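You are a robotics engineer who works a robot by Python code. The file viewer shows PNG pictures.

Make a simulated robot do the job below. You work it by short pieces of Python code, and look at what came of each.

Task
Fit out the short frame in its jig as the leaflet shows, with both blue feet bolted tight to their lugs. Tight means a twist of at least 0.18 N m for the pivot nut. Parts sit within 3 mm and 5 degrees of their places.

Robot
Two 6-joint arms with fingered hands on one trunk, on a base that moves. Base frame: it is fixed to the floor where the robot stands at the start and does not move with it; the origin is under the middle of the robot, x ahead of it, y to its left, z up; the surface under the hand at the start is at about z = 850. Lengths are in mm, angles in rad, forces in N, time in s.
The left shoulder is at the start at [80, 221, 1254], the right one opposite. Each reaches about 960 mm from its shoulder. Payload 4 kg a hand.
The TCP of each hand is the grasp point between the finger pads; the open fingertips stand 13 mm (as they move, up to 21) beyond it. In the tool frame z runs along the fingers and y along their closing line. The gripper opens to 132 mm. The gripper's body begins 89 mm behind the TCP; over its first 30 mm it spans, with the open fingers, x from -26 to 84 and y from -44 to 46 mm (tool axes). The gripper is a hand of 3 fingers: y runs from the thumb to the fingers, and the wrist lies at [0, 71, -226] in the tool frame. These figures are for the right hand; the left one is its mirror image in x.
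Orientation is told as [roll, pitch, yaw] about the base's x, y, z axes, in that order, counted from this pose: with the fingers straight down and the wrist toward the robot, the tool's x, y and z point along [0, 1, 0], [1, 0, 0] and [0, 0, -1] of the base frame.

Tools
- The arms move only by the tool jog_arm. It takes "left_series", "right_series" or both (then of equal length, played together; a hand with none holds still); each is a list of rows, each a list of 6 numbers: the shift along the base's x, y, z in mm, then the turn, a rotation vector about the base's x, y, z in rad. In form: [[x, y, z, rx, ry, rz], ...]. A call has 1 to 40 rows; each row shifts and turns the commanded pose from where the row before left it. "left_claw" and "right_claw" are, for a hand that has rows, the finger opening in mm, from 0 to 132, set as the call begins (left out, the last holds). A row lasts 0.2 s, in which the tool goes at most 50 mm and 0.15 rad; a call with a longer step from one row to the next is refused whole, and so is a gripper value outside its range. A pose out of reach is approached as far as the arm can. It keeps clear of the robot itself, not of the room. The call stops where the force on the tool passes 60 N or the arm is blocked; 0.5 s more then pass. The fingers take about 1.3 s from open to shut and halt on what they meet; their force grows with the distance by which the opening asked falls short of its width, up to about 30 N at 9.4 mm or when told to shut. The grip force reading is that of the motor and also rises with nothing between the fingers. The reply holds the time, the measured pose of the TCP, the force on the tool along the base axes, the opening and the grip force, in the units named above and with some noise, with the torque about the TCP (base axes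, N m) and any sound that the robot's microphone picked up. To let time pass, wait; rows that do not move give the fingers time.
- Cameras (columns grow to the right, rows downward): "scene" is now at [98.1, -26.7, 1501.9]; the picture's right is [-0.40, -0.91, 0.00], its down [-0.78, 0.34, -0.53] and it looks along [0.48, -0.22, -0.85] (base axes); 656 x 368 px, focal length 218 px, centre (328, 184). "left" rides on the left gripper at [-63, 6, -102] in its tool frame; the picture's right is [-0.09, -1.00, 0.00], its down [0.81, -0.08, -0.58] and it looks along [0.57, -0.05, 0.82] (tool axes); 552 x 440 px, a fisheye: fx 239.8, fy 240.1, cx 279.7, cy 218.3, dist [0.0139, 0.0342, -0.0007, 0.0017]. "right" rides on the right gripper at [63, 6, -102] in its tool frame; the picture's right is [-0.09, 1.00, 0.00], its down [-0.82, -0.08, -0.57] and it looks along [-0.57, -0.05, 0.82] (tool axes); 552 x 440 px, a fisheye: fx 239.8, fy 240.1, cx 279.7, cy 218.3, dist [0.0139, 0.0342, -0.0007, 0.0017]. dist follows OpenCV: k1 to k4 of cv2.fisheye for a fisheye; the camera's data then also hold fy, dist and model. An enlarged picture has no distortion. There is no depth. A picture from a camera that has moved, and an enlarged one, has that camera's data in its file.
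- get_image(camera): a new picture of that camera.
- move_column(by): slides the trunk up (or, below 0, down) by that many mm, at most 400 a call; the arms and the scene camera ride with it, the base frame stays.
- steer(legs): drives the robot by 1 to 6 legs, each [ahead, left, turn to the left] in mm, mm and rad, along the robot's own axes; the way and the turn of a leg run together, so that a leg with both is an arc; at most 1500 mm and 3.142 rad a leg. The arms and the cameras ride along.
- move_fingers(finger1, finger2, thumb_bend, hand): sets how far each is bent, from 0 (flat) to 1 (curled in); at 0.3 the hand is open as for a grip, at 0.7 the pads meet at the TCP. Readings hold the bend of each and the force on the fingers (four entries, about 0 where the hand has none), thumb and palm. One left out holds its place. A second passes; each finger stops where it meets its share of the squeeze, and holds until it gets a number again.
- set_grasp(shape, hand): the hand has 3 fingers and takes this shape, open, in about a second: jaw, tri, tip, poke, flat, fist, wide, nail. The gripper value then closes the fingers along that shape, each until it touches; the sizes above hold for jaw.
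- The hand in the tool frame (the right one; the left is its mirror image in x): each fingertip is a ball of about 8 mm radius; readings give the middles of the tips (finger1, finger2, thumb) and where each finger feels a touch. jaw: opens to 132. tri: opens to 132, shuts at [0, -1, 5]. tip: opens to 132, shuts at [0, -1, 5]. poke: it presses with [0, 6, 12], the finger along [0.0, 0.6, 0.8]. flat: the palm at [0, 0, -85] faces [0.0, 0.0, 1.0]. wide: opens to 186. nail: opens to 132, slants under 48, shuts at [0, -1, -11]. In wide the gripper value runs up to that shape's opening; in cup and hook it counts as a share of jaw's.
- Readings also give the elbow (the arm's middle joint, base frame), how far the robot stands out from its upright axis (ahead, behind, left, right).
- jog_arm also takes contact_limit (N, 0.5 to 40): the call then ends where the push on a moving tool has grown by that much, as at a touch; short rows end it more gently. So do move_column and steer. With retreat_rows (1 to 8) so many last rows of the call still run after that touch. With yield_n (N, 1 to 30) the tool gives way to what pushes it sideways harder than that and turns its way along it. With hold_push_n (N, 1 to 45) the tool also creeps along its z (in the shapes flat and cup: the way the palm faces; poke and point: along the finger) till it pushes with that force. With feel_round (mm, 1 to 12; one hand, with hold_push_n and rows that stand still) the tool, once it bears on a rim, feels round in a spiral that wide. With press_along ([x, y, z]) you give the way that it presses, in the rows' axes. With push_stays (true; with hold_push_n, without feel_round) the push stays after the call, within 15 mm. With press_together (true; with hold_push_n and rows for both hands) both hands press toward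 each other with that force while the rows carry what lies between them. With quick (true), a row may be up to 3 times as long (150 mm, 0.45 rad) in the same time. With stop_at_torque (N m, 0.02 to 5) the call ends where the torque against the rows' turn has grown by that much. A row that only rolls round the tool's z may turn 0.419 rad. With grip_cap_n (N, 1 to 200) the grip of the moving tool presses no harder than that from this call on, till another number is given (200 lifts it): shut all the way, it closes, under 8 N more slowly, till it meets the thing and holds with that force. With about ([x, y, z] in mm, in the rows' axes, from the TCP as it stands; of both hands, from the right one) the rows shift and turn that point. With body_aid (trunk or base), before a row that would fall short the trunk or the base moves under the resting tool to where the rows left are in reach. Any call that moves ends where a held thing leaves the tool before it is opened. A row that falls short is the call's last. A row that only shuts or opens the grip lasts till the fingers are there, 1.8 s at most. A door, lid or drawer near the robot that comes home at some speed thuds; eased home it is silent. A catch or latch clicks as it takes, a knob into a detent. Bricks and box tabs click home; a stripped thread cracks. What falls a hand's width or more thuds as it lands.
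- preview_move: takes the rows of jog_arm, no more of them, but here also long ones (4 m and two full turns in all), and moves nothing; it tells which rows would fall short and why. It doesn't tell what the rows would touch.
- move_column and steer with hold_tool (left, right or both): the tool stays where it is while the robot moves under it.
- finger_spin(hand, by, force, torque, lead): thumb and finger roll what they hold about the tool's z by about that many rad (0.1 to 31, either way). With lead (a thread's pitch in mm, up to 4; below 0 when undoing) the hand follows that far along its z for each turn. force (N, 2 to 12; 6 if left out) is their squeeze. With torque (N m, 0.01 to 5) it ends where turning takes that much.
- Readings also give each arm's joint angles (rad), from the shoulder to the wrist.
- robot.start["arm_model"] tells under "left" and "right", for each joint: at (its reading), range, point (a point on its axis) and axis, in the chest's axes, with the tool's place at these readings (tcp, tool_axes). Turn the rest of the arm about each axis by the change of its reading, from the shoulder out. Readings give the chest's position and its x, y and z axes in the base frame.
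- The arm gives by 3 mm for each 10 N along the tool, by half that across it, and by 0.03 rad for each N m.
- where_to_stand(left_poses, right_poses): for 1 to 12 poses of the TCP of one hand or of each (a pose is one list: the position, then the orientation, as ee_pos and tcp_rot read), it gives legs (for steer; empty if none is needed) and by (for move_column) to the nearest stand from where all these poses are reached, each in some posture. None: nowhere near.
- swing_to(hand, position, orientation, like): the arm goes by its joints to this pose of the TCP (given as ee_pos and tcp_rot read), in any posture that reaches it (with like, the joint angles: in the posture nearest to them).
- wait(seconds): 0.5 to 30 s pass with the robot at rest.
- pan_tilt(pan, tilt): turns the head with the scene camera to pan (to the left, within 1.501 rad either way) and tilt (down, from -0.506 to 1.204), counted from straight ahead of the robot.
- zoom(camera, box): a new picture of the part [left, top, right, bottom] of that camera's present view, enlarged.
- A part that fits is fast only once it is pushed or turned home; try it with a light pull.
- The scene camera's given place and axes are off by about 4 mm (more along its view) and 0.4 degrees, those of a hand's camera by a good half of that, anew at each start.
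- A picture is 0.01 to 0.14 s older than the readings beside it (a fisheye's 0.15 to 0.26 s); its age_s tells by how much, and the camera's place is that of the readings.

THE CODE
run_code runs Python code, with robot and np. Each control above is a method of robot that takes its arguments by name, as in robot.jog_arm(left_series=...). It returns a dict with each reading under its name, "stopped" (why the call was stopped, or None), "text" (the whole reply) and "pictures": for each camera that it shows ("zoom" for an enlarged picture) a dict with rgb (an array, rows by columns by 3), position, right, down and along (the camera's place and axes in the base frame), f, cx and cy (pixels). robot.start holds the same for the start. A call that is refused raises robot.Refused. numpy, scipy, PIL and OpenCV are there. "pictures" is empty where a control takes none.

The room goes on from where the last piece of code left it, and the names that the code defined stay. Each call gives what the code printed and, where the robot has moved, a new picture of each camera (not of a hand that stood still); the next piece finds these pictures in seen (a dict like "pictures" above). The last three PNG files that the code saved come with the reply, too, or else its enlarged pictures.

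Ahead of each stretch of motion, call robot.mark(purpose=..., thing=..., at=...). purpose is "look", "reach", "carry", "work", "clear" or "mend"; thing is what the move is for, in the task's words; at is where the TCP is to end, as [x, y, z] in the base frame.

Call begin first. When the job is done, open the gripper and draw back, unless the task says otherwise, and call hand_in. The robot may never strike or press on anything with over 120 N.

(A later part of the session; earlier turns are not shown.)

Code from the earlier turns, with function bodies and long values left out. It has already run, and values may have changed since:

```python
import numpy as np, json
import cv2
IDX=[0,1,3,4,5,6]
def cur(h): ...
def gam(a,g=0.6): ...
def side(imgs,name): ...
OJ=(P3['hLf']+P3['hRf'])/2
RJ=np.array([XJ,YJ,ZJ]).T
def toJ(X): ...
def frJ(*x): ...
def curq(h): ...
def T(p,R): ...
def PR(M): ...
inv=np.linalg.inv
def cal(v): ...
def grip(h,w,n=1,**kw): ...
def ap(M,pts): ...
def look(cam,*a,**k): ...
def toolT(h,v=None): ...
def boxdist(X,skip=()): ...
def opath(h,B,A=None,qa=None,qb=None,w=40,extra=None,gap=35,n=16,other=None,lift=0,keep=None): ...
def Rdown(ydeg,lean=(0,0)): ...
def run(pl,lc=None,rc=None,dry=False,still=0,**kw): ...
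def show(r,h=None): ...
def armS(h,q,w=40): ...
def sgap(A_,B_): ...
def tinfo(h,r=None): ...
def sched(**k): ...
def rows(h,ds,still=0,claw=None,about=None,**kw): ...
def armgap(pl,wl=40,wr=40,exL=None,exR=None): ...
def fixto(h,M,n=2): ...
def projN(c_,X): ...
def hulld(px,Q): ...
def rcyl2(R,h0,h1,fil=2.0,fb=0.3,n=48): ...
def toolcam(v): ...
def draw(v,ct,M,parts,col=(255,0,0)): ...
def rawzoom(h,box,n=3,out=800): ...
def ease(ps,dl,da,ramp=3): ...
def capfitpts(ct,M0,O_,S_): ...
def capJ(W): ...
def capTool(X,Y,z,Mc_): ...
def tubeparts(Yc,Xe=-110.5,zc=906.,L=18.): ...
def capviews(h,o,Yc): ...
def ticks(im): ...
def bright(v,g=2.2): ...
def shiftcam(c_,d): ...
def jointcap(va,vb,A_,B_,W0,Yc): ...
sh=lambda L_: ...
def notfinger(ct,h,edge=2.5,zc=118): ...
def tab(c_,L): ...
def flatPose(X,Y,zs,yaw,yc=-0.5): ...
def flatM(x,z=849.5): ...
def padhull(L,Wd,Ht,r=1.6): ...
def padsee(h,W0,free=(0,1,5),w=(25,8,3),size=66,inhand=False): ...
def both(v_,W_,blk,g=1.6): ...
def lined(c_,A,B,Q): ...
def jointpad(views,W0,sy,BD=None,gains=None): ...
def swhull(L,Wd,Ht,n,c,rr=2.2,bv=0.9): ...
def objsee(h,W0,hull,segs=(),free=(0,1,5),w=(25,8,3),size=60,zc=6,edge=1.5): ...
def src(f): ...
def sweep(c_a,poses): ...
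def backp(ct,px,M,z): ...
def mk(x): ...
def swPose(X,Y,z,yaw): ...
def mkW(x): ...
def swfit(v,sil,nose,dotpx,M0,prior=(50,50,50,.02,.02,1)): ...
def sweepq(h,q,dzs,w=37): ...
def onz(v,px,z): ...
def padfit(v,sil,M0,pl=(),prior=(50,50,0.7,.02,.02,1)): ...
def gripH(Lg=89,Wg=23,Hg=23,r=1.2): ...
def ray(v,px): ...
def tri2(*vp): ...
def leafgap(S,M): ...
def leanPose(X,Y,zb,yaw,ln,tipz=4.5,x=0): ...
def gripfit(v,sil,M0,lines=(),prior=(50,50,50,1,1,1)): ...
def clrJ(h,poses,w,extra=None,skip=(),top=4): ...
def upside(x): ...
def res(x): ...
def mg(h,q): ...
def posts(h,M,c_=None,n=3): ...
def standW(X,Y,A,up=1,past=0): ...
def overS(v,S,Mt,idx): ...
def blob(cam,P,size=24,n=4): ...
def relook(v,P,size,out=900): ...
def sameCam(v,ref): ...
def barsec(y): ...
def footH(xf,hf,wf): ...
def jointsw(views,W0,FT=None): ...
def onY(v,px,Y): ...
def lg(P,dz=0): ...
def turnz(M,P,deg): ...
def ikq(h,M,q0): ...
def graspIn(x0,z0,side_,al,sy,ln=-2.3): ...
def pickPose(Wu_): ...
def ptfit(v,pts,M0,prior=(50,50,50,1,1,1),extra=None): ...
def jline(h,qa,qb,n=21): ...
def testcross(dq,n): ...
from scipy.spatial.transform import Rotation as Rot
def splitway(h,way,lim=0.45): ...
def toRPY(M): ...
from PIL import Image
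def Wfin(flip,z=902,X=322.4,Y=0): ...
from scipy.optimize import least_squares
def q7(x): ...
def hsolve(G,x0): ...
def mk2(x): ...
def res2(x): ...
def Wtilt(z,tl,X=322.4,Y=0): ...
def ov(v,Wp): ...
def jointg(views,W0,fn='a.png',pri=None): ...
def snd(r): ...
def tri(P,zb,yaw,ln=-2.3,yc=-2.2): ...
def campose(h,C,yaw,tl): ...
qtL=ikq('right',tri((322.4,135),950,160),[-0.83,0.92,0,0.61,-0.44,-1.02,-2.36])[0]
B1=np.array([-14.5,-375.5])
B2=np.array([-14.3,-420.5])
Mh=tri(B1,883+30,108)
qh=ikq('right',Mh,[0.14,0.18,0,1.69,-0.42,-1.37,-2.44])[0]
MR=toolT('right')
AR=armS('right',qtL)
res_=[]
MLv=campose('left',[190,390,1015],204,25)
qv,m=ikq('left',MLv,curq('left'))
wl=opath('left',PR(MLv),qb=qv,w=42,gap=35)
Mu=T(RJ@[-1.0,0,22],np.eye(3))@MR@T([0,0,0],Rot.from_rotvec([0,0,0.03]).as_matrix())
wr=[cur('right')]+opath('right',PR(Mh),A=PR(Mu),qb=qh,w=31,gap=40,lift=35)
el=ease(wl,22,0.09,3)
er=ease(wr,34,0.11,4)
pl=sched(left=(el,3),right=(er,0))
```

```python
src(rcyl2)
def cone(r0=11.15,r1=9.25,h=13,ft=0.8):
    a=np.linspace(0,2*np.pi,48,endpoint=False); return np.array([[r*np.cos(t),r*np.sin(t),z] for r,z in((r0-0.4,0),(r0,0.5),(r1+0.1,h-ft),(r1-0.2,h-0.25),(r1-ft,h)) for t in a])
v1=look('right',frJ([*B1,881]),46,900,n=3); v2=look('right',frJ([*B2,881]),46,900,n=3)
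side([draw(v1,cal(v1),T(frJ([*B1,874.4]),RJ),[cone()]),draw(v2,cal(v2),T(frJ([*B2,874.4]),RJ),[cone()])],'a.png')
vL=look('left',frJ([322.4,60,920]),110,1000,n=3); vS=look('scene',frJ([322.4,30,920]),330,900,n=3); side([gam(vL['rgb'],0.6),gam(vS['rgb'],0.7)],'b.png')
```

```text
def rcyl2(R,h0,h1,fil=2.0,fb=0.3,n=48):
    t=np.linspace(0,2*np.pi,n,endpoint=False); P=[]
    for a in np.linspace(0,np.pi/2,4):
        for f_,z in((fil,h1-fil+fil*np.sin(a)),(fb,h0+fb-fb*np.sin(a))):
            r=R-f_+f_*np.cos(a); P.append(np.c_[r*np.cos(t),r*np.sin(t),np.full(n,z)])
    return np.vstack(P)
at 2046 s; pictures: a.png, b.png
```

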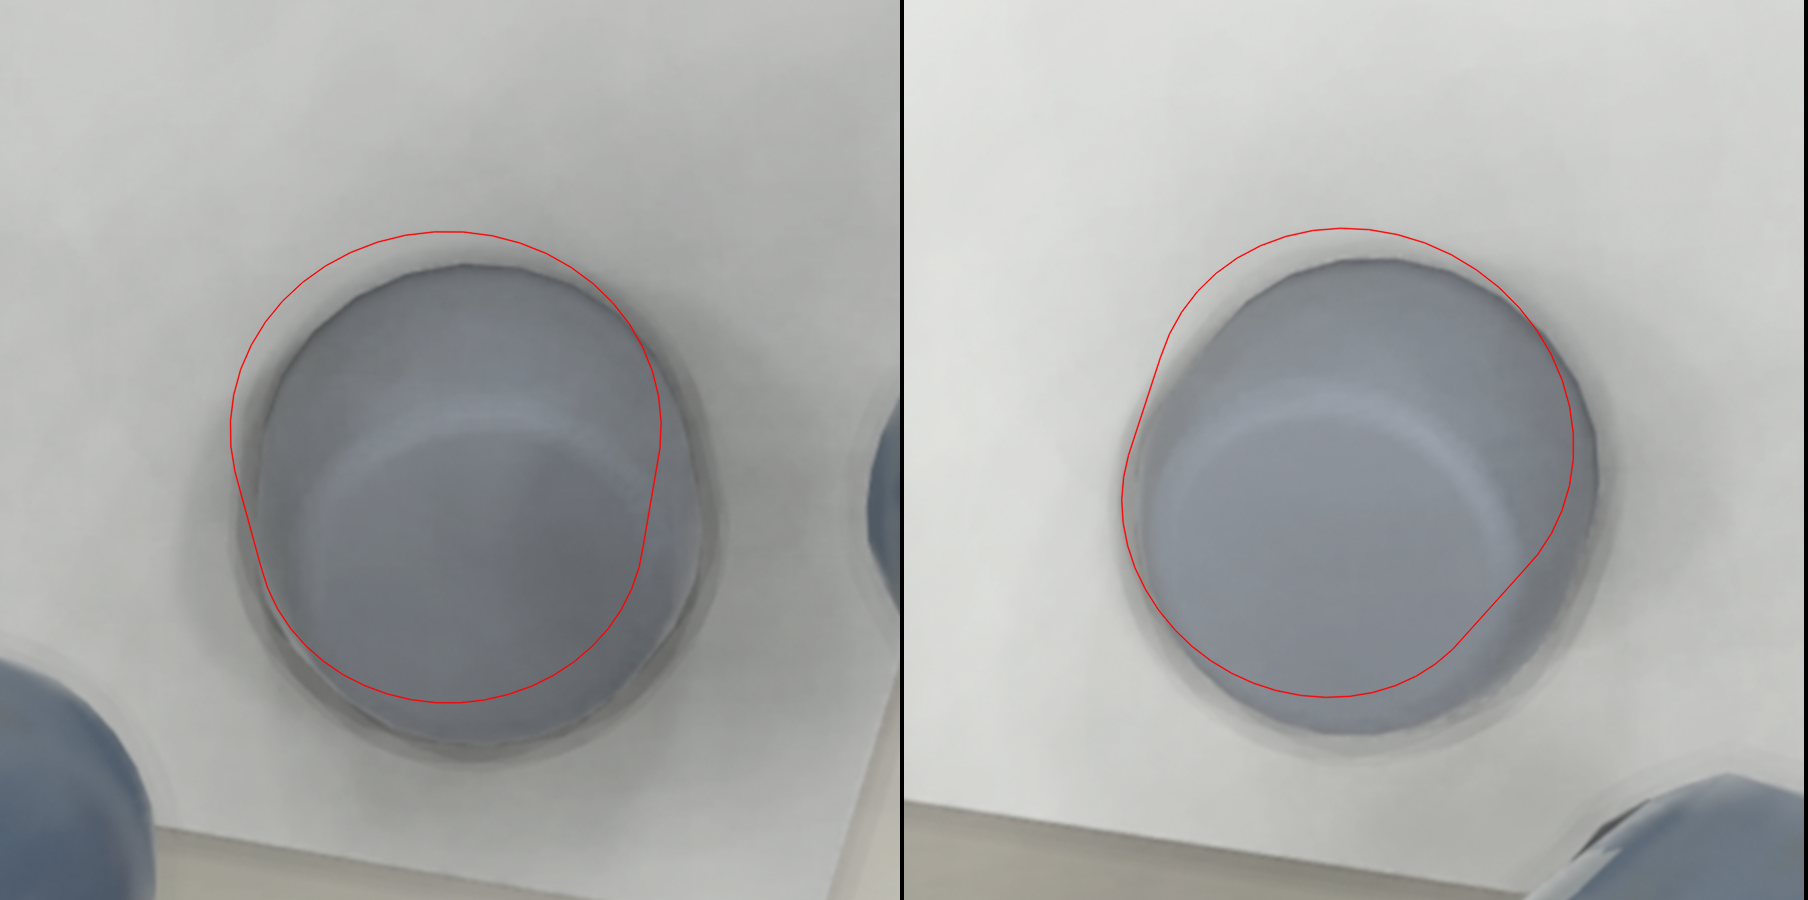

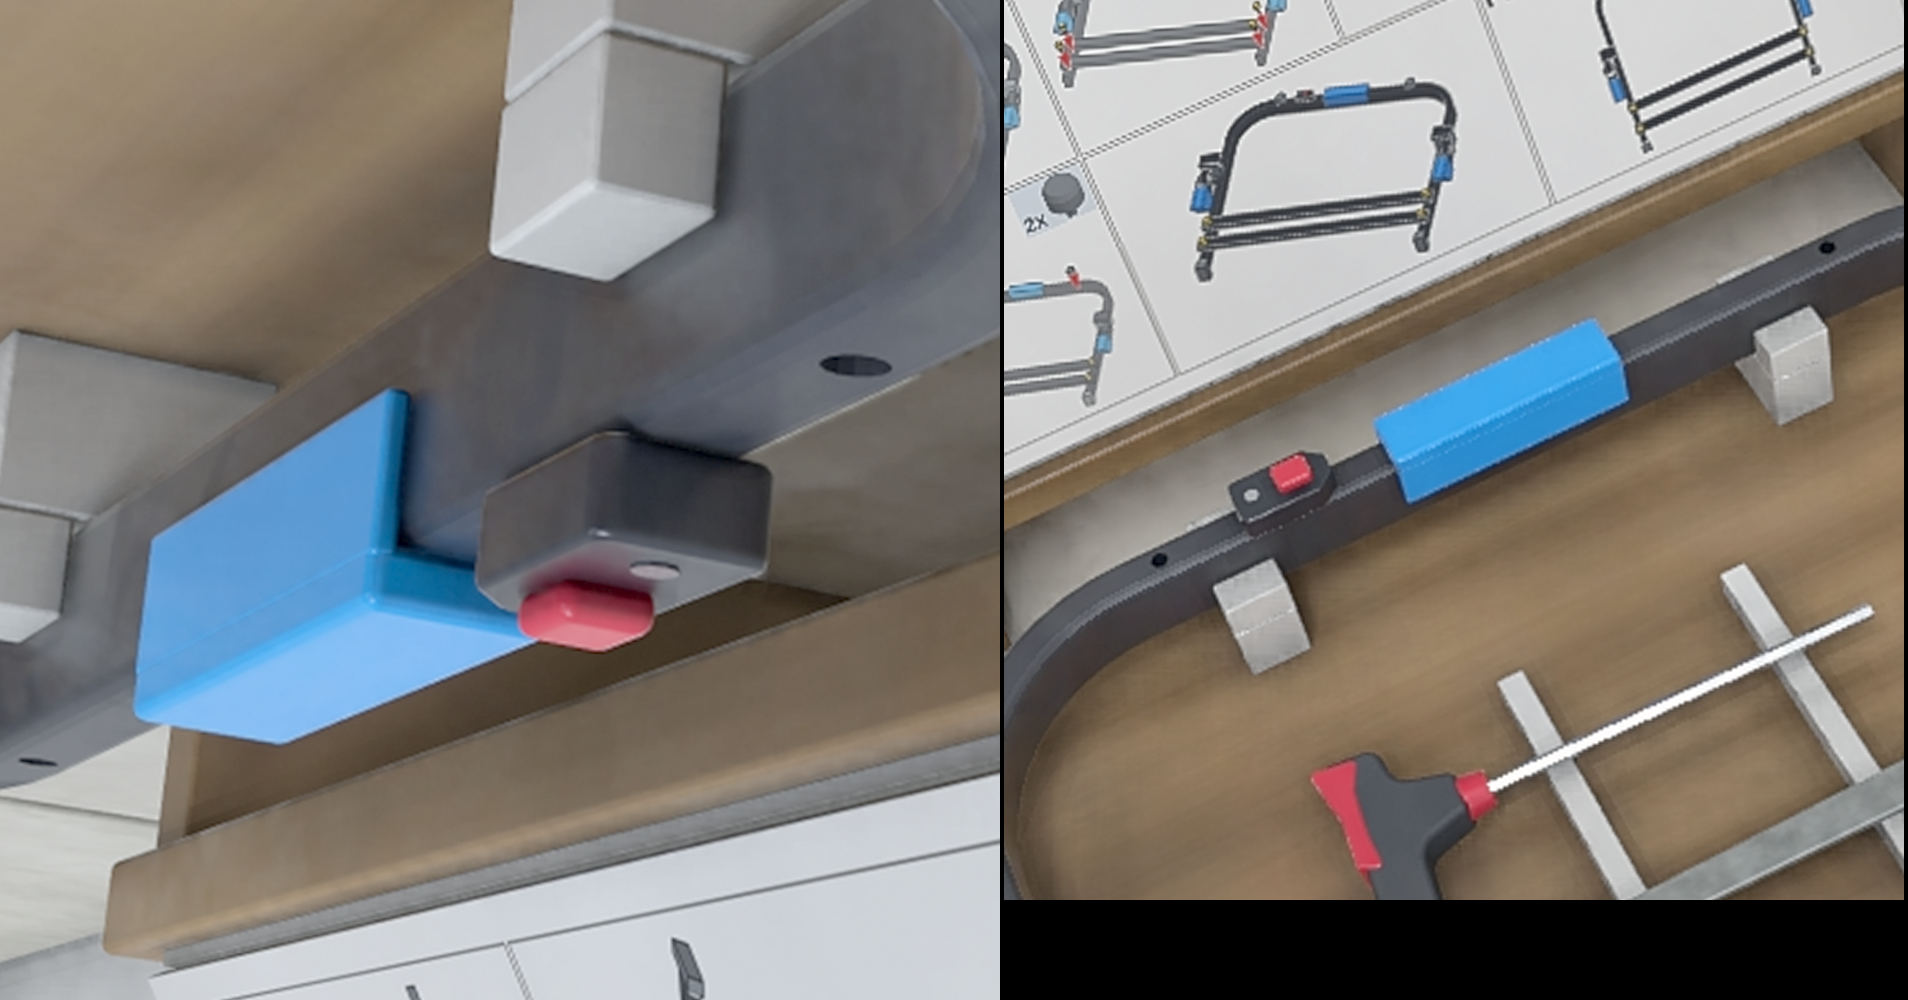

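```python
AN=np.linspace(0,2*np.pi,48,endpoint=False)
def ring(r,z): return np.c_[r*np.cos(AN),r*np.sin(AN),np.full(48,z)]
def bump(r0=11.2,h1=7,r1=8.7,h=14): return np.vstack([ring(r0,0),ring(r0,h1),ring(r1,h)])
s1=[(470,264),(400,277),(330,320),(285,370),(263,430),(257,500),(261,570),(290,640),(350,700),(420,737),(480,744),(550,730),(620,690),(675,630),(699,565),(698,500),(688,420),(660,355),(600,298),(535,270)]
t1=[(480,421),(400,437),(345,480),(318,540),(560,432),(620,470),(650,520)]
s2=[(1370-904,259),(1300-904,273),(1245-904,304),(1190-904,365),(1148-904,425),(1136-904,500),(1145-904,570),(1185-904,655),(1260-904,712),(1350-904,734),(1430-904,720),(1500-904,678),(1560-904,610),(1590-904,540),(1598-904,470),(1580-904,385),(1525-904,316),(1450-904,272)]
t2=[(1320-904,402),(1240-904,420),(1185-904,470),(1400-904,418),(1465-904,465),(1505-904,540)]
c1,c2=cal(v1),cal(v2)
def resb(x):
    o=[]
    for c__,P,sil,tp_ in((c1,x[:2],s1,t1),(c2,x[2:4],s2,t2)):
        M=T(frJ([*P,874.4]),RJ); o+=[hulld(projN(c__,ap(M,bump(*x[4:]))),np.array(sil,float)),0.4*hulld(projN(c__,ap(M,ring(x[6],x[7]))),np.array(tp_,float))]
    return np.concatenate(o)
s=least_squares(resb,[*B1,*B2,11.2,7,8.7,14],loss='soft_l1',f_scale=2); print(s.x.round(2),np.sqrt(np.mean(s.fun**2)).round(2),np.sqrt(np.diag(np.linalg.inv(s.jac.T@s.jac))).round(2))
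BP=s.x[4:].copy(); B1m,B2m=s.x[:2].copy(),s.x[2:4].copy()
side([draw(v1,c1,T(frJ([*B1m,874.4]),RJ),[bump(*BP),ring(BP[2],BP[3])]),draw(v2,c2,T(frJ([*B2m,874.4]),RJ),[bump(*BP),ring(BP[2],BP[3])])],'a.png')
v=look('scene',frJ([383,88,1020]),50,700,n=4); v3=look('left',frJ([395,80,1010]),90,900,n=3); side([gam(v['rgb'],0.7),gam(v3['rgb'],0.7)],'b.png')
```

```text
[ -12.91 -373.58  -12.72 -419.12   11.16    8.48    8.76   13.96] 2.14 [0.04 0.03 0.05 0.03 0.03 0.18 0.03 0.1 ]
at 2046 s; pictures: a.png, b.png
```

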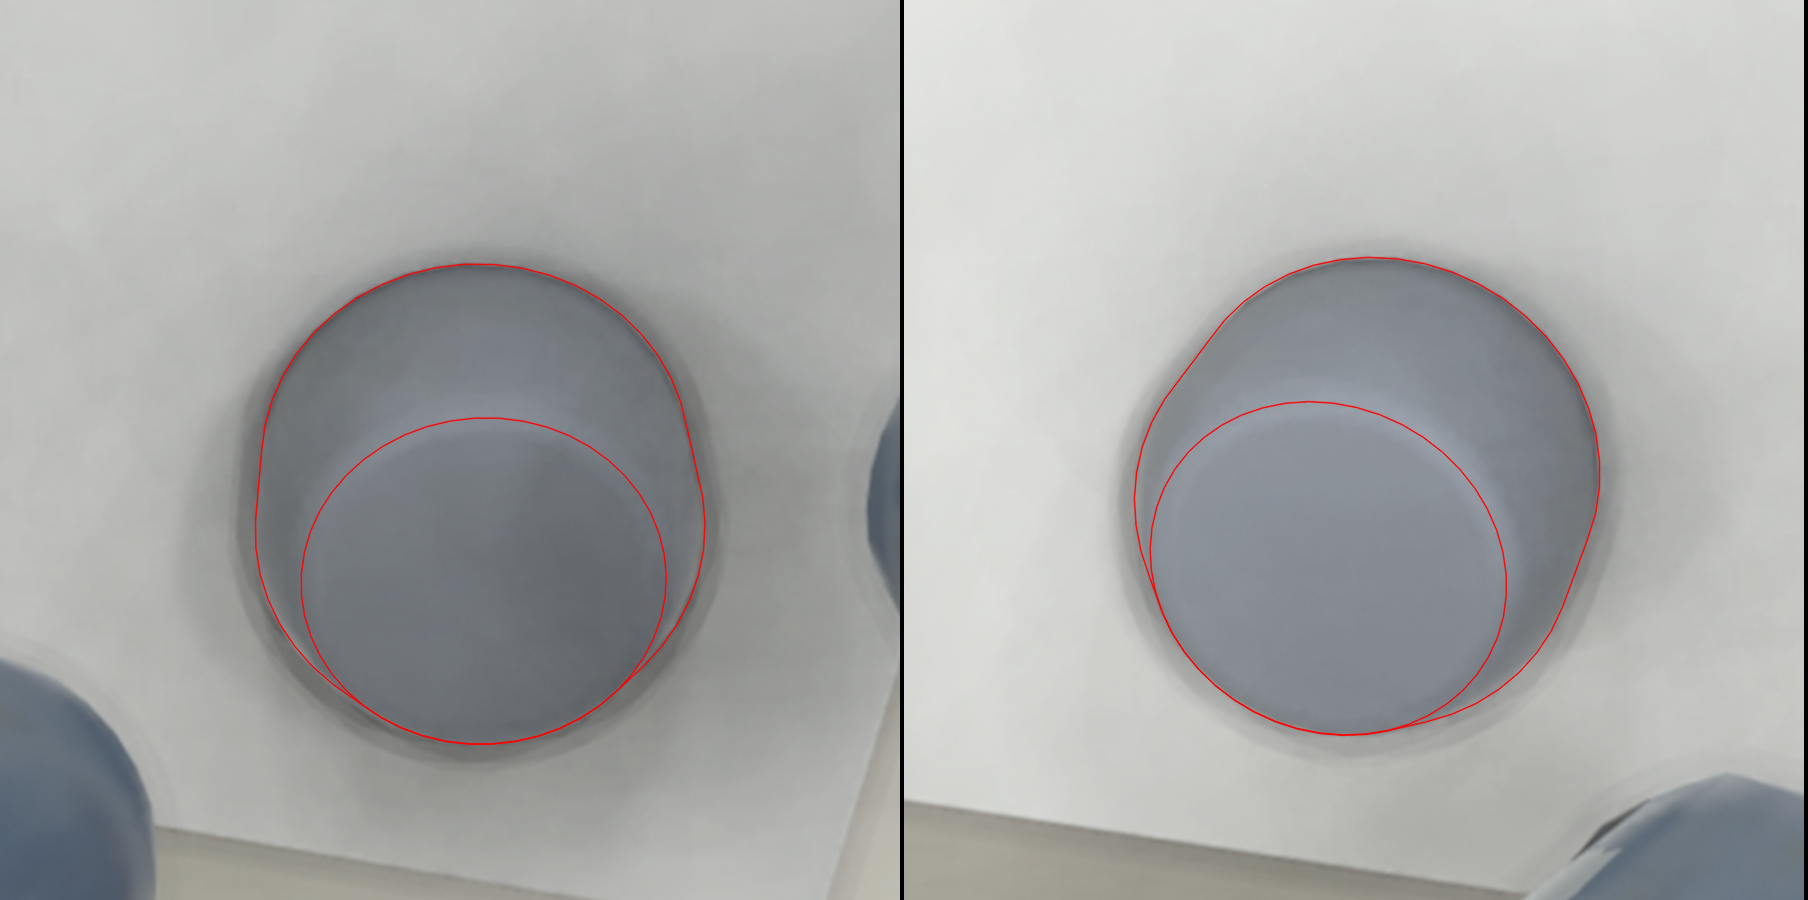

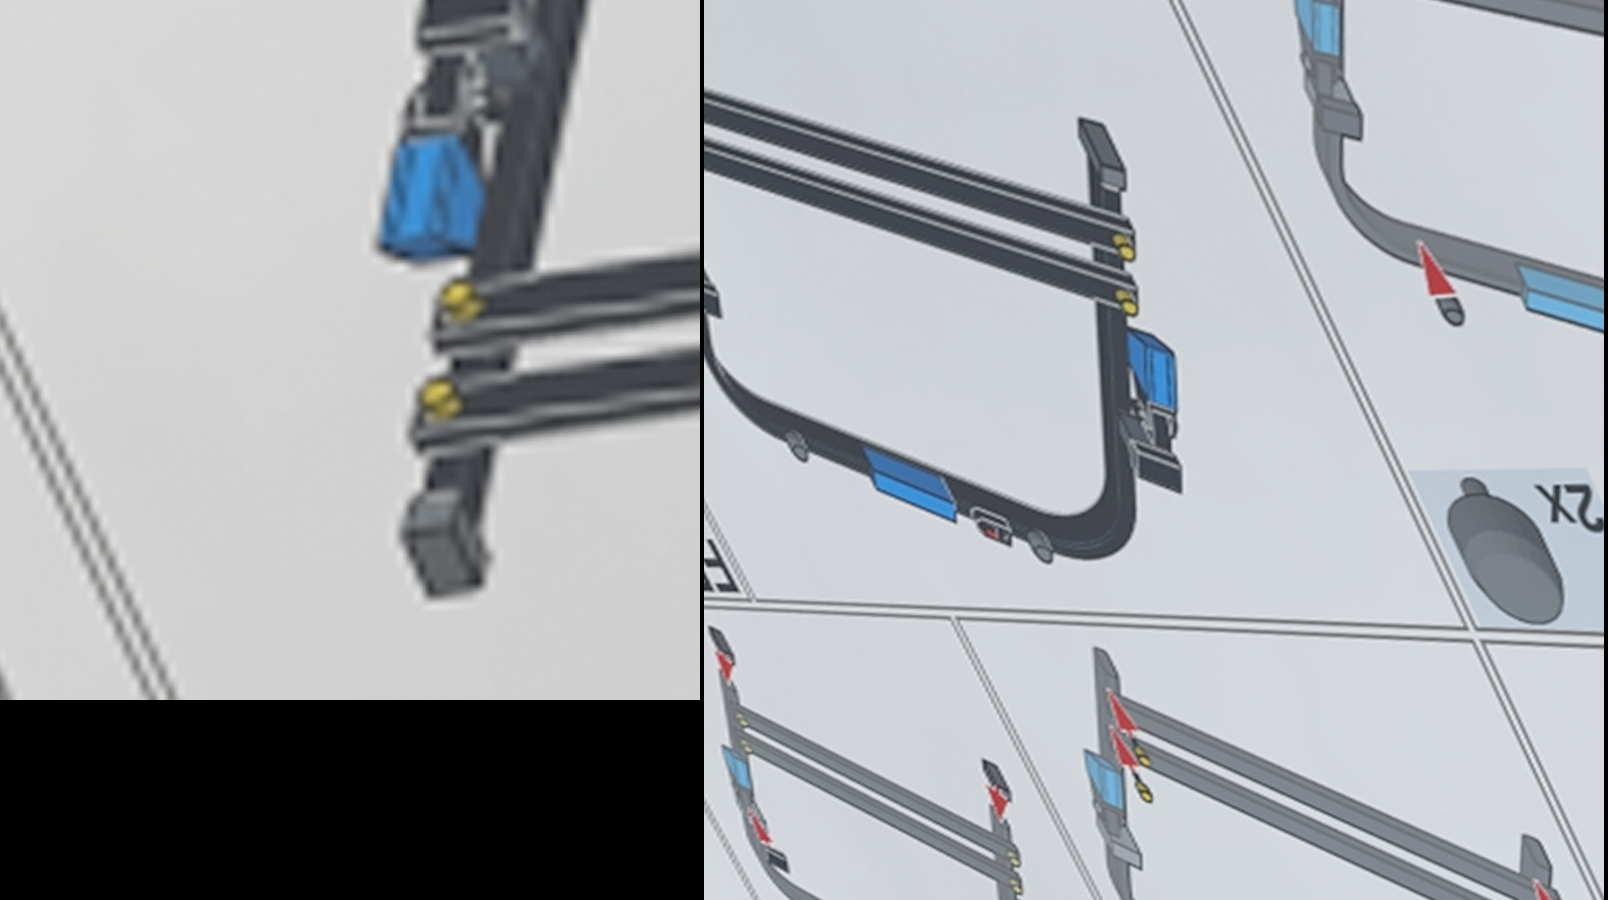

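```python
def tri(P,zb,yaw,ln=-2.3,yc=1.8):
    Rm=Rdown(yaw)@Rot.from_rotvec([np.radians(ln),0,0]).as_matrix(); return T(frJ([P[0],P[1],zb])-Rm@[0,yc,4.8],Rm)
def bumpfit(v,M0,free=(1,1,0,0,0),fn=None):
    """edge fit of the bumper's outline; M0 in the base frame"""
    c__=cal(v); g=cv2.GaussianBlur(v['rgb'].astype(np.float32),(0,0),1.6); M=M0.copy(); BB=bump(*BP)
    return draw(v,c__,M,[BB,ring(BP[2],BP[3])])
Mg=tri(B1m,882.4,108); e,rv=fixto('right',Mg); print(e.round(1),np.degrees(rv).round(1))
dz=e[2]+5
robot.mark(purpose='reach',thing='grey bumper',at=Mg[:3,3].round().tolist())
r=rows('right',[(e[0]*0.5,e[1]*0.5,dz*0.2,*(rv/2)),(e[0]*0.5,e[1]*0.5,dz*0.3,*(rv/2)),(0,0,dz*0.3),(0,0,dz*0.2)]+[(0,0,-1.4)]*6,contact_limit=3)
tinfo('right',r)
v1=look('right',frJ([*B1m,881]),60,900,n=3); Mt=toolT('right',v1); print('axis in tool',ap(inv(Mt),[frJ([*B1m,882.4])])[0].round(2))
Image.fromarray(bumpfit(v1,T(frJ([*B1m,874.4]),RJ))).save('a.png')
```

```text
to go [  3.8  -2.1 -30.5] [3. 1. 3.]
[  3.8  -2.1 -30.5] [0.2 0.1 0.2]
t=2048.5 stop=stopped in row 9 (right hand): the force on the tool changed by as much as was asked; the commanded pose now lies on the row's line, as far along as the tool got
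 right J[-10.4, -375.1, 890.3] F(J)[0.2, -0.2, 0.6] T(J)[-0.02, -0.01, -0.01] w 30.2 gf 0.2 q [0.16, 0.18, 1.71, -0.35, -1.32, -2.58]
  >> stops so far: 1 | stopped in row 9 (right hand): the force on the tool changed by as much as was asked; the commanded pose now lies on the row's line, as far along as the tool got
  tipsJ [[-29.3, -356.1, 887.2], [-6.9, -349.8, 886.6], [-3.2, -398.0, 885.3]] TCP [ -10.7 -375.1  890.5]
   [] tips [[11.9, 23.7, 4.1], [-11.3, 22.8, 4.7], [-0.1, -24.3, 4.3]] F [0.0, 0.1, 0.0, 0.0, 0.2, 0.0]
axis in tool [1.69 1.85 8.13]
at 2049 s; pictures: scene, right, a.png
```

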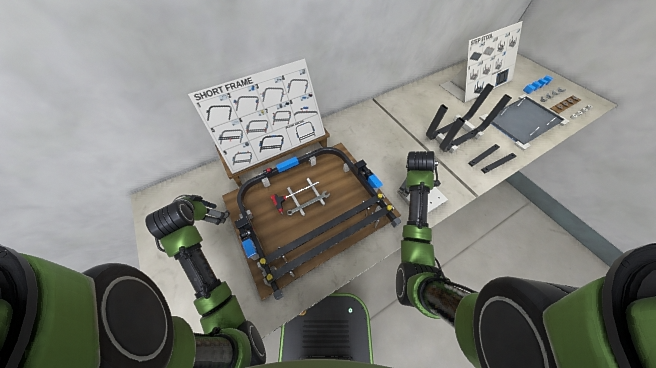

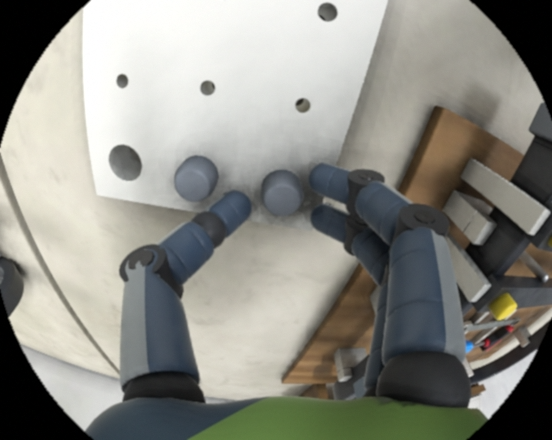

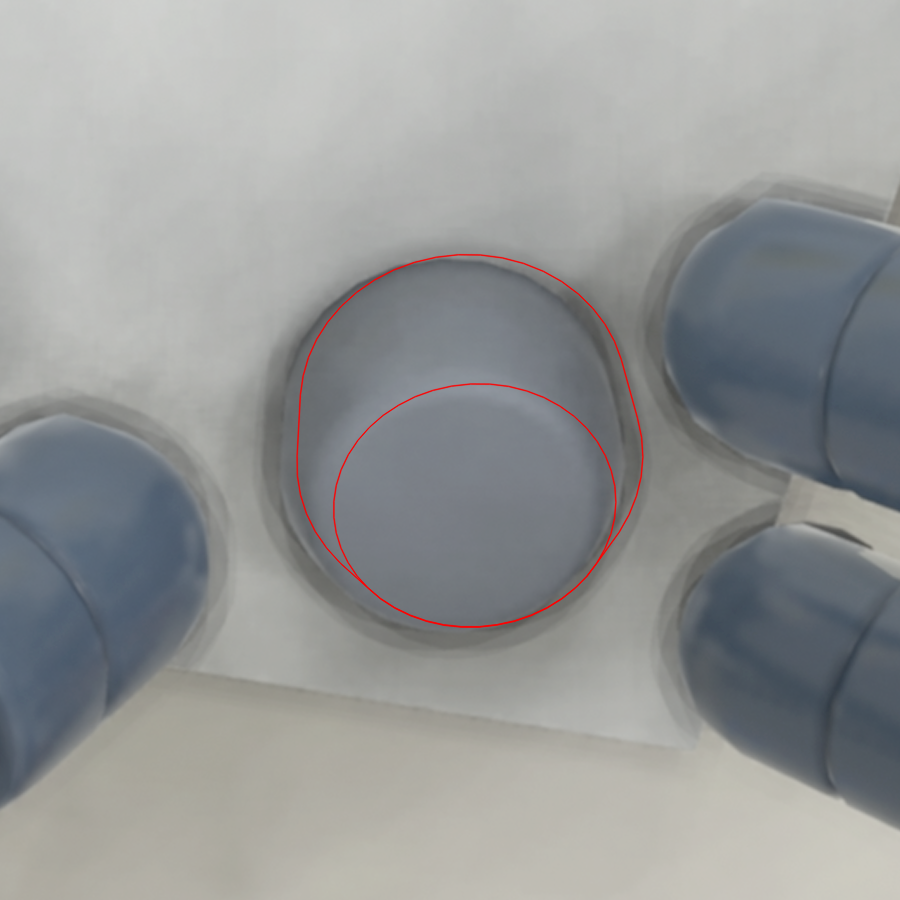

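```python
d=RJ.T@Mt[:3,:3]@np.array([1.5,-1.0,0])
r=rows('right',[(d[0]/2,d[1]/2,0)]*2+[(0,0,-0.5)],still=4,hold_push_n=3); tinfo('right',r); print(r.get('right_touch'))
v1=look('right',frJ([*B1m,881]),60,900,n=3); a=bumpfit(v1,T(frJ([*B1m,874.4]),RJ)); Mt=toolT('right',v1); print('axis in tool',ap(inv(Mt),[frJ([*B1m,882.4])])[0].round(2))
r=grip('right',0,3,grip_cap_n=6,hold_push_n=3); tinfo('right',r); print(r.get('right_touch'))
v1=look('right',frJ([*B1m,881]),60,900,n=3); side([a,bumpfit(v1,T(frJ([*B1m,874.4]),RJ))],'a.png')
```

```text
t=2050.4 stop=None
 right J[-13.1, -375.7, 891.0] F(J)[-0.3, 0.3, 1.9] T(J)[-0.03, -0.01, 0.03] w 30.3 gf 0.1 q [0.16, 0.18, 1.71, -0.35, -1.32, -2.58]
  >> stops so far: 1
  tipsJ [[-31.3, -357.1, 888.0], [-9.0, -350.8, 887.4], [-5.2, -399.1, 886.2]] TCP [ -12.7 -376.1  891.3]
   ['right_touch: [-, -, [0.0, -26.1, 14.1]]'] tips [[11.9, 23.7, 4.1], [-11.3, 22.8, 4.7], [-0.1, -24.3, 4.3]] F [0.0, 0.1, 0.1, 0.1, 2.6, 0.0]
[None, None, [0.0, -26.1, 14.1]]
axis in tool [-0.56  2.18  8.99]
t=2051.8 stop=None
 right J[-13.4, -375.5, 890.9] F(J)[0.1, -0.5, 3.0] T(J)[-0.03, 0.02, 0.0] w 12.9 gf 6.1 q [0.16, 0.18, 1.71, -0.35, -1.32, -2.58]
  >> stops so far: 1
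  tips [[12.4, 14.4, 6.1], [-11.4, 13.1, 5.0], [-0.4, -16.2, 4.7]] forces [3.8, 2.2, 0.0, 0.1, 6.5, 0.1]
  tipsJ [[-29.2, -365.8, 885.6], [-6.2, -359.8, 886.7], [-7.7, -391.1, 885.9]] TCP [ -13.  -376.   891.2]
   ['right_touch: [[8.2, 9.6, 6.1], [-7.0, 8.9, 6.4], [0.1, -10.9, 7.2]]'] tips [[12.4, 14.4, 6.1], [-11.4, 13.1, 5.0], [-0.4, -16.2, 4.7]] F [3.8, 2.2, 0.0, 0.1, 6.5, 0.1]
[[8.2, 9.6, 6.1], [-7.0, 8.9, 6.4], [0.1, -10.9, 7.2]]
at 2052 s; pictures: scene, right, a.png
```

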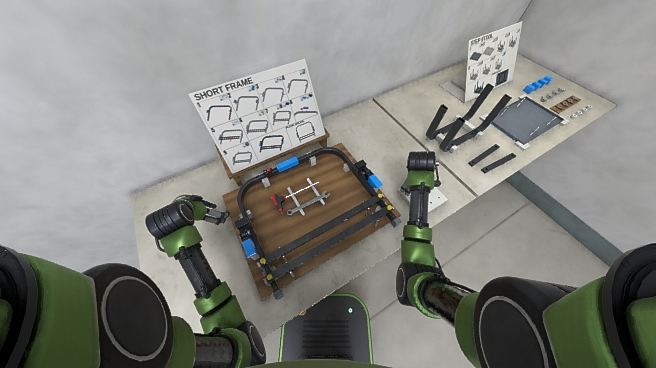

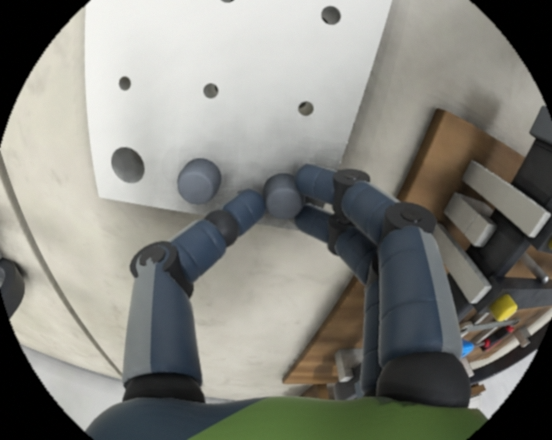

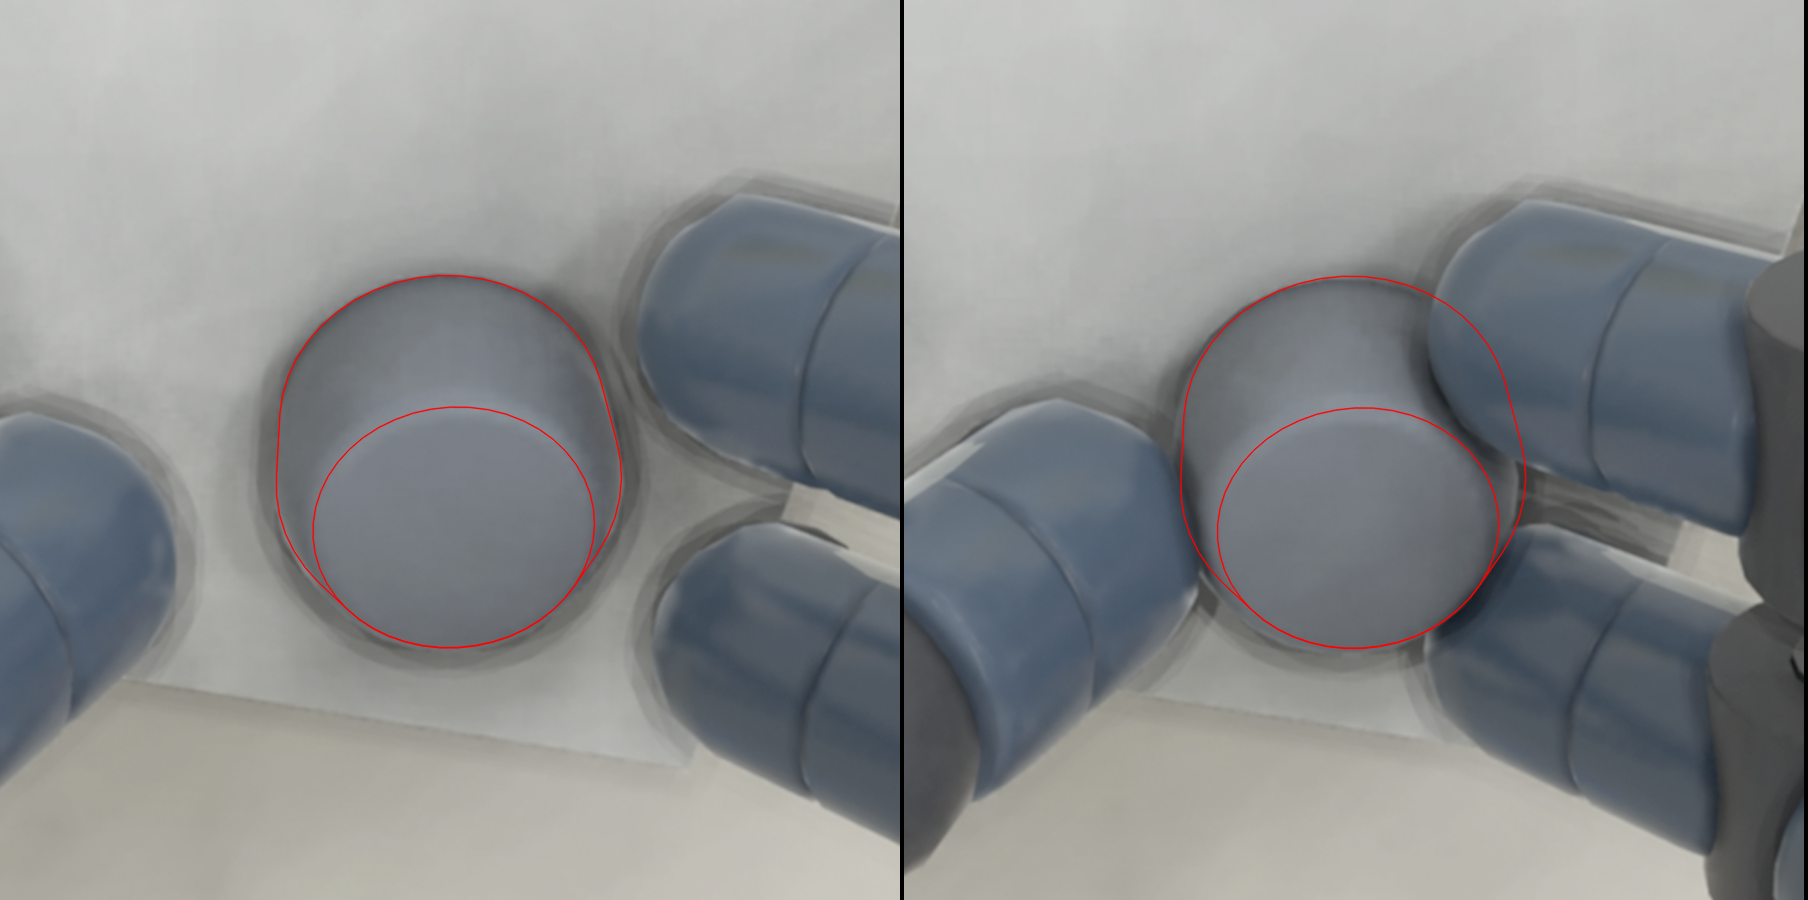

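```python
bx=[235.,150.,330.,245.]; a0=rawzoom('right',bx,out=600)
robot.mark(purpose='carry',thing='grey bumper',at=frJ([322.4,135,938]).round().tolist())
r=rows('right',[(0,0,2),(0,0,3),(0,0,3),(0,0,2)],still=3); print(r['right_touch'],r['right_fingertips'],r['right_finger forces']); a1=rawzoom('right',bx,out=600)
r=show(robot.wait(seconds=2.0),'right'); print(r['right_touch'],r['right_fingertips'],r['right_finger forces']); a2=rawzoom('right',bx,out=600)
df=lambda a,b:np.clip(128+3*(a.astype(int)-b),0,255).astype(np.uint8)
side([gam(a0,0.8),gam(a1,0.8),gam(a2,0.8)],'a.png'); side([df(a1,a0),df(a2,a1)],'b.png')
```

```text
t=2053.3 stop=None
 right J[-11.8, -376.3, 899.8] F(J)[-0.8, -0.3, -0.5] T(J)[0.03, 0.05, 0.01] w 12.8 gf 6.2 q [0.16, 0.18, 1.73, -0.35, -1.34, -2.59]
  >> stops so far: 1
[[8.5, 10.2, 7.1], [-7.4, 8.1, 6.5], [0.0, -8.9, 6.8]] [[11.7, 14.8, 5.3], [-11.8, 14.2, 4.9], [-0.4, -16.2, 4.7]] [3.8, 2.0, 0.0, 0.1, 5.2, 0.1]
t=2055.3 stop=None
 right J[-11.8, -376.4, 899.7] F(J)[-0.7, 1.0, -0.1] T(J)[-0.01, 0.01, -0.01] w 13.7 gf 6.0 q [0.16, 0.18, 1.73, -0.35, -1.34, -2.59]
  >> stops so far: 1
[[8.5, 9.5, 7.4], [-6.7, 9.6, 6.3], [0.6, -9.1, 5.7]] [[11.7, 14.8, 5.3], [-12.5, 13.2, 4.9], [-0.4, -16.2, 4.7]] [3.3, 2.4, 0.0, 0.0, 5.3, 0.1]
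at 2055 s; pictures: scene, right, a.png, b.png
```

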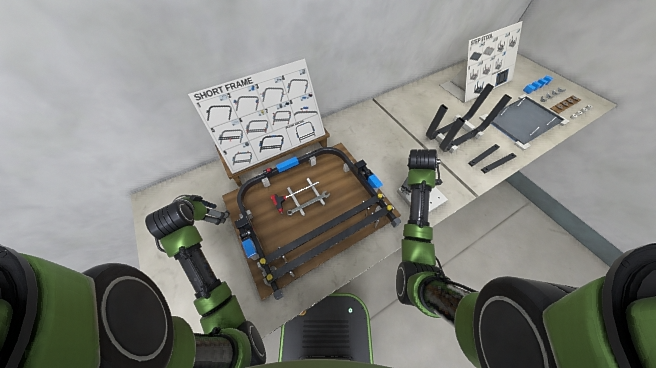

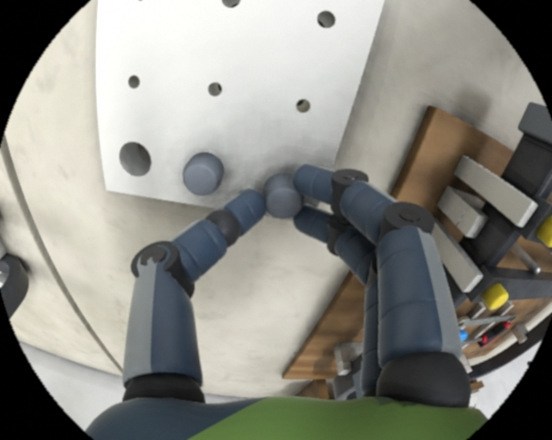

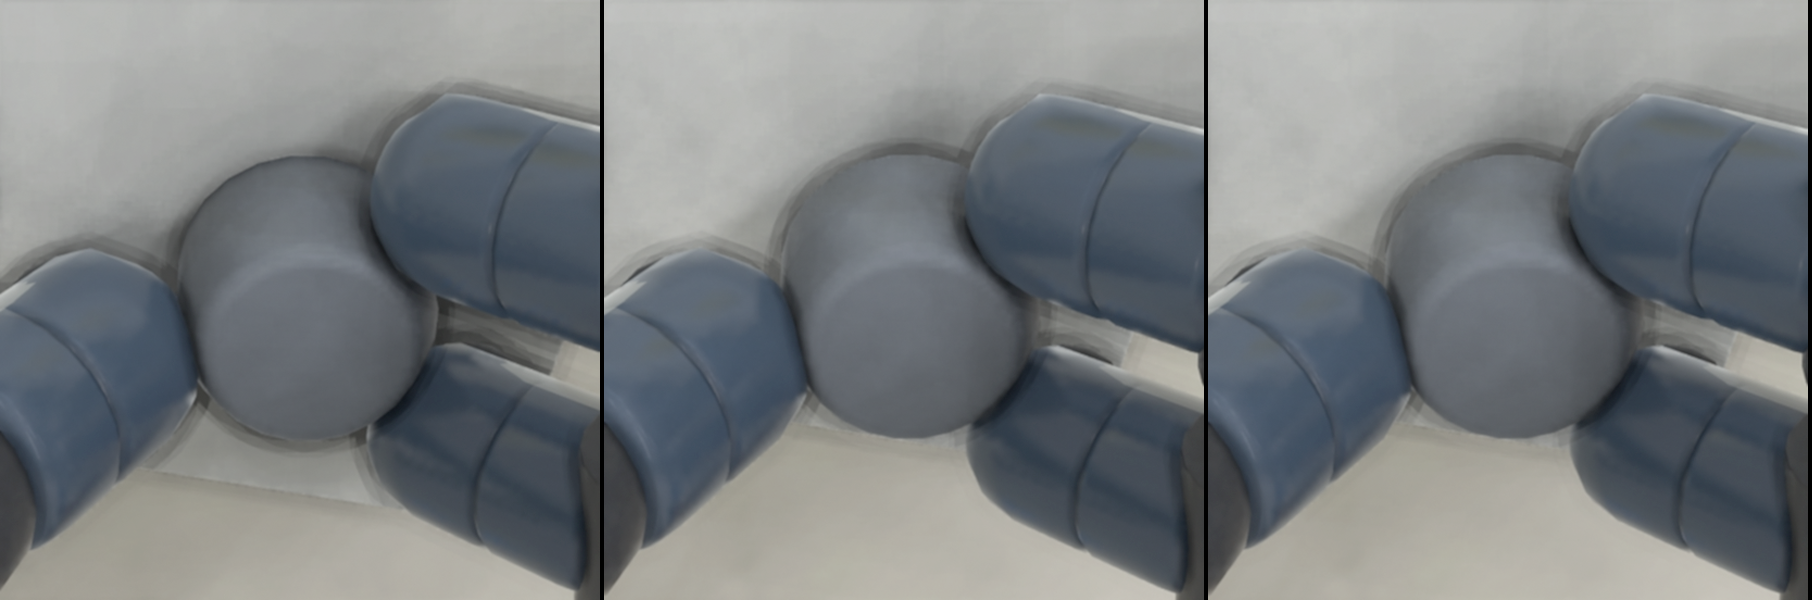

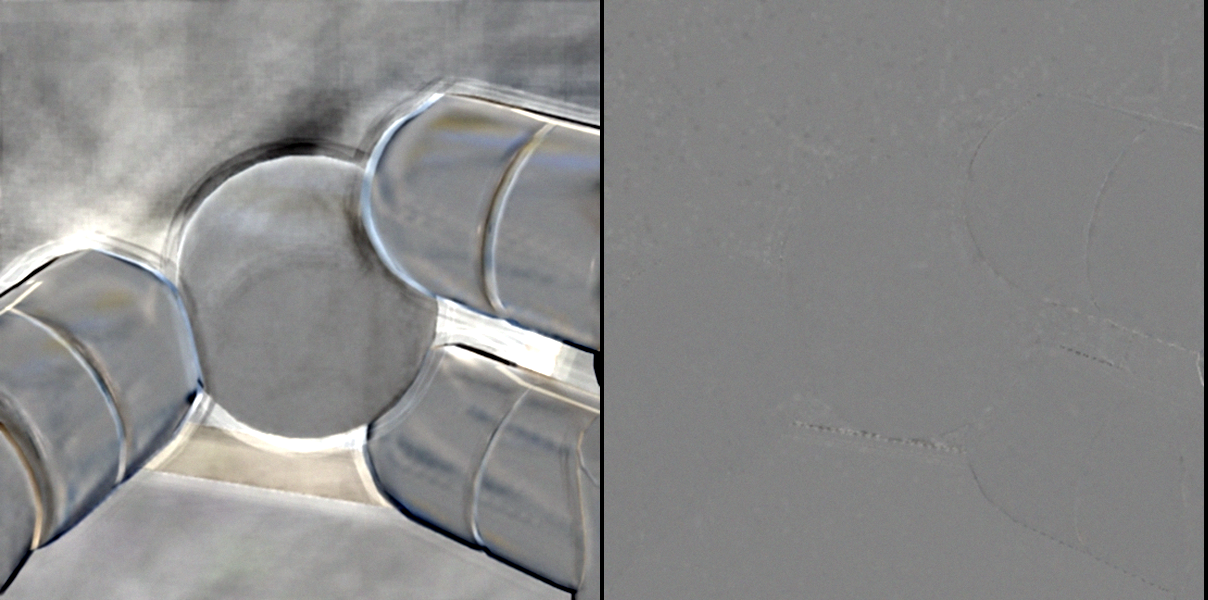

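```python
Mt=toolT('right',v1); Mb=inv(Mt)@T(frJ([*B1m,874.4]),Rdown(108)@np.diag([1,-1,-1.])); cp=toolcam(v1)['position']; Mb[:3,3]=cp+(Mb[:3,3]-cp)*11.0/11.16+[0,-0.2,0]; BP2=BP*11.0/11.16; print(Mb.round(2))
def Wb(P,z,yaw): return T(frJ([P[0],P[1],z]),Rdown(yaw)@np.diag([1,-1,-1.]))
bS=np.array([np.r_[ap(Mb,[[0,0,z]])[0],r_] for z,r_ in((5,12),(-5,3.5))])
def carryb(H,yaw,q0,zh=945):
    Mh=Wb(H,zh,yaw)@inv(Mb); qh,m=ikq('right',Mh,q0); print('margin',m)
    Mu=T([0,0,22],np.eye(3))@toolT('right')
    w=[cur('right')]+opath('right',PR(Mh),A=PR(Mu),qb=qh,w=14,extra=bS,gap=30,lift=45); clrJ('right',w[1:],14,bS,skip=('bumpers',))
    e=ease(w,30,0.09,4); print(len(e),[toJ(p).round().tolist() for p,_ in e[::3]]); return e,Mh
e,Mh=carryb((322.4,136),160,qtL)
print(min(armgap(sched(left=([cur('left')],0),right=(e,0)),42,14)))
r=run({'right':e},still=3); print(r['right_touch'],r['right_finger forces'])
a3=rawzoom('right',bx,out=600); side([gam(a2,0.8),gam(a3,0.8)],'b.png')
```

```text
[[ 1.   -0.   -0.    0.13]
 [-0.   -1.    0.04  1.5 ]
 [-0.   -0.04 -1.   15.21]
 [ 0.    0.    0.    1.  ]]
margin 0.39
 clear right [('topbar', (13.1, 60, 54)), ('switch', (18.9, 59, 53)), ('plate', (23.5, 0, 54)), ('padR', (27.7, 18, 54))] leaflet (18.8, 33)
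28 [[-12.0, -376.0, 900.0], [-2.0, -370.0, 929.0], [55.0, -327.0, 971.0], [113.0, -269.0, 1006.0], [166.0, -199.0, 1024.0], [213.0, -124.0, 1030.0], [254.0, -44.0, 1029.0], [289.0, 37.0, 1014.0], [315.0, 108.0, 981.0], [324.0, 135.0, 960.0]]
123
 right: 27 rows, ik err 0.0000, margins [1.04 0.65 0.61 2.43 0.32 0.38], end q [-0.83  0.94  0.    0.64 -0.44 -1.07 -2.39], elbow zmin 1050
t=2061.9 stop=None
 right J[325.8, 136.4, 960.5] F(J)[-0.3, 0.3, -0.9] T(J)[0.0, 0.0, 0.0] w 13.7 gf 5.5 q [-0.83, 0.92, 0.69, -0.43, -1.09, -2.4]
  >> stops so far: 1
  right J [325.8 136.4 960.5]  miss(J) [1.4 0.9 0.4] rot miss [ 4.  3. -2.]
[[7.2, 10.1, 6.8], [-7.9, 8.7, 6.4], [-0.5, -8.8, 6.6]] [2.8, 2.6, 0.0, 0.0, 4.9, 0.0]
at 2062 s; pictures: scene, right, b.png
```

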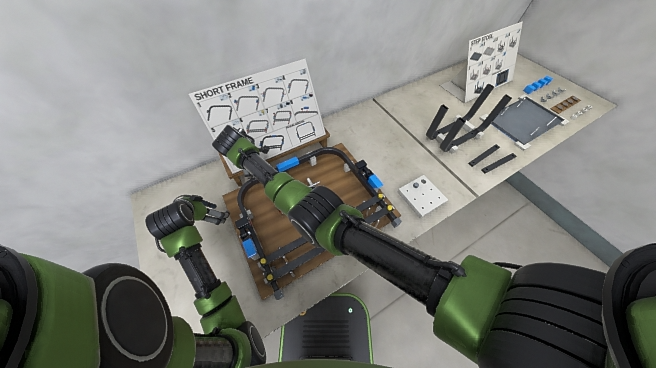

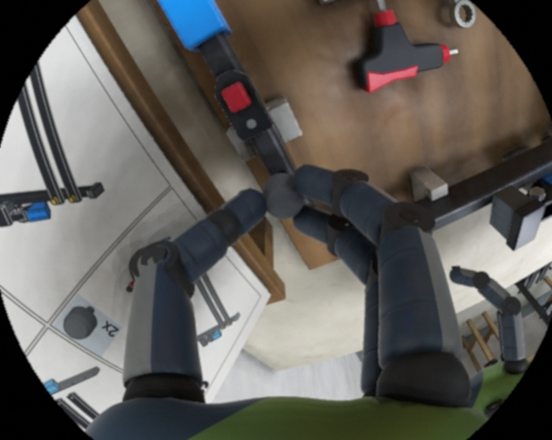

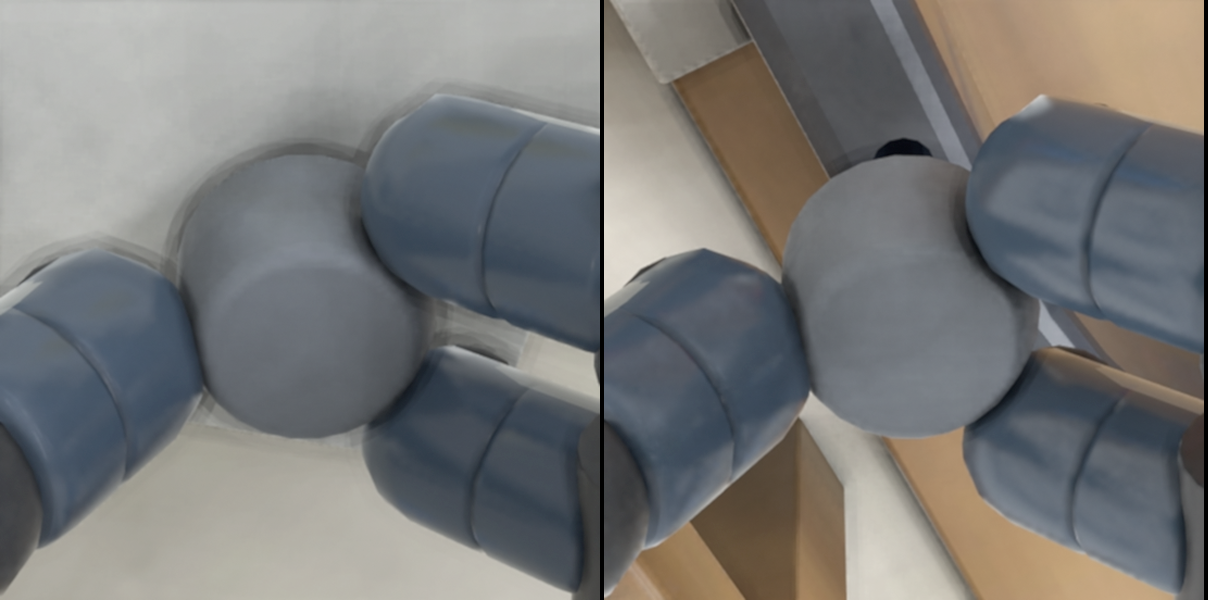

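```python
HL=np.array([322.4,135,922.])
STEM=np.vstack([ring(2.9,0),ring(2.9,-7),ring(2.0,-8)])
def ovb(v,W,H,k=0.6):
    c__=cal(v); im=draw(v,c__,W,[bump(*BP2),STEM]); u=projN(c__,np.array([frJ(H+p) for p in ring(3.15,0)])); cv2.polylines(im,[np.round((u-0.5)*8).astype(np.int32)],True,(255,255,0),1,cv2.LINE_AA,3); return im
vR=look('right',frJ([322.4,136,940]),48,900,n=4); vL=look('left',frJ([322.4,136,940]),56,900,n=4); Wn=toolT('right',vR)@Mb
print(toJ(Wn[:3,3]).round(2))
side([gam(vR['rgb'],0.6),gam(vL['rgb'],0.55)],'a.png'); side([ovb(vR,Wn,HL),ovb(vL,Wn,HL)],'b.png')
```

```text
[323.76 136.59 945.34]
at 2062 s; pictures: a.png, b.png
```

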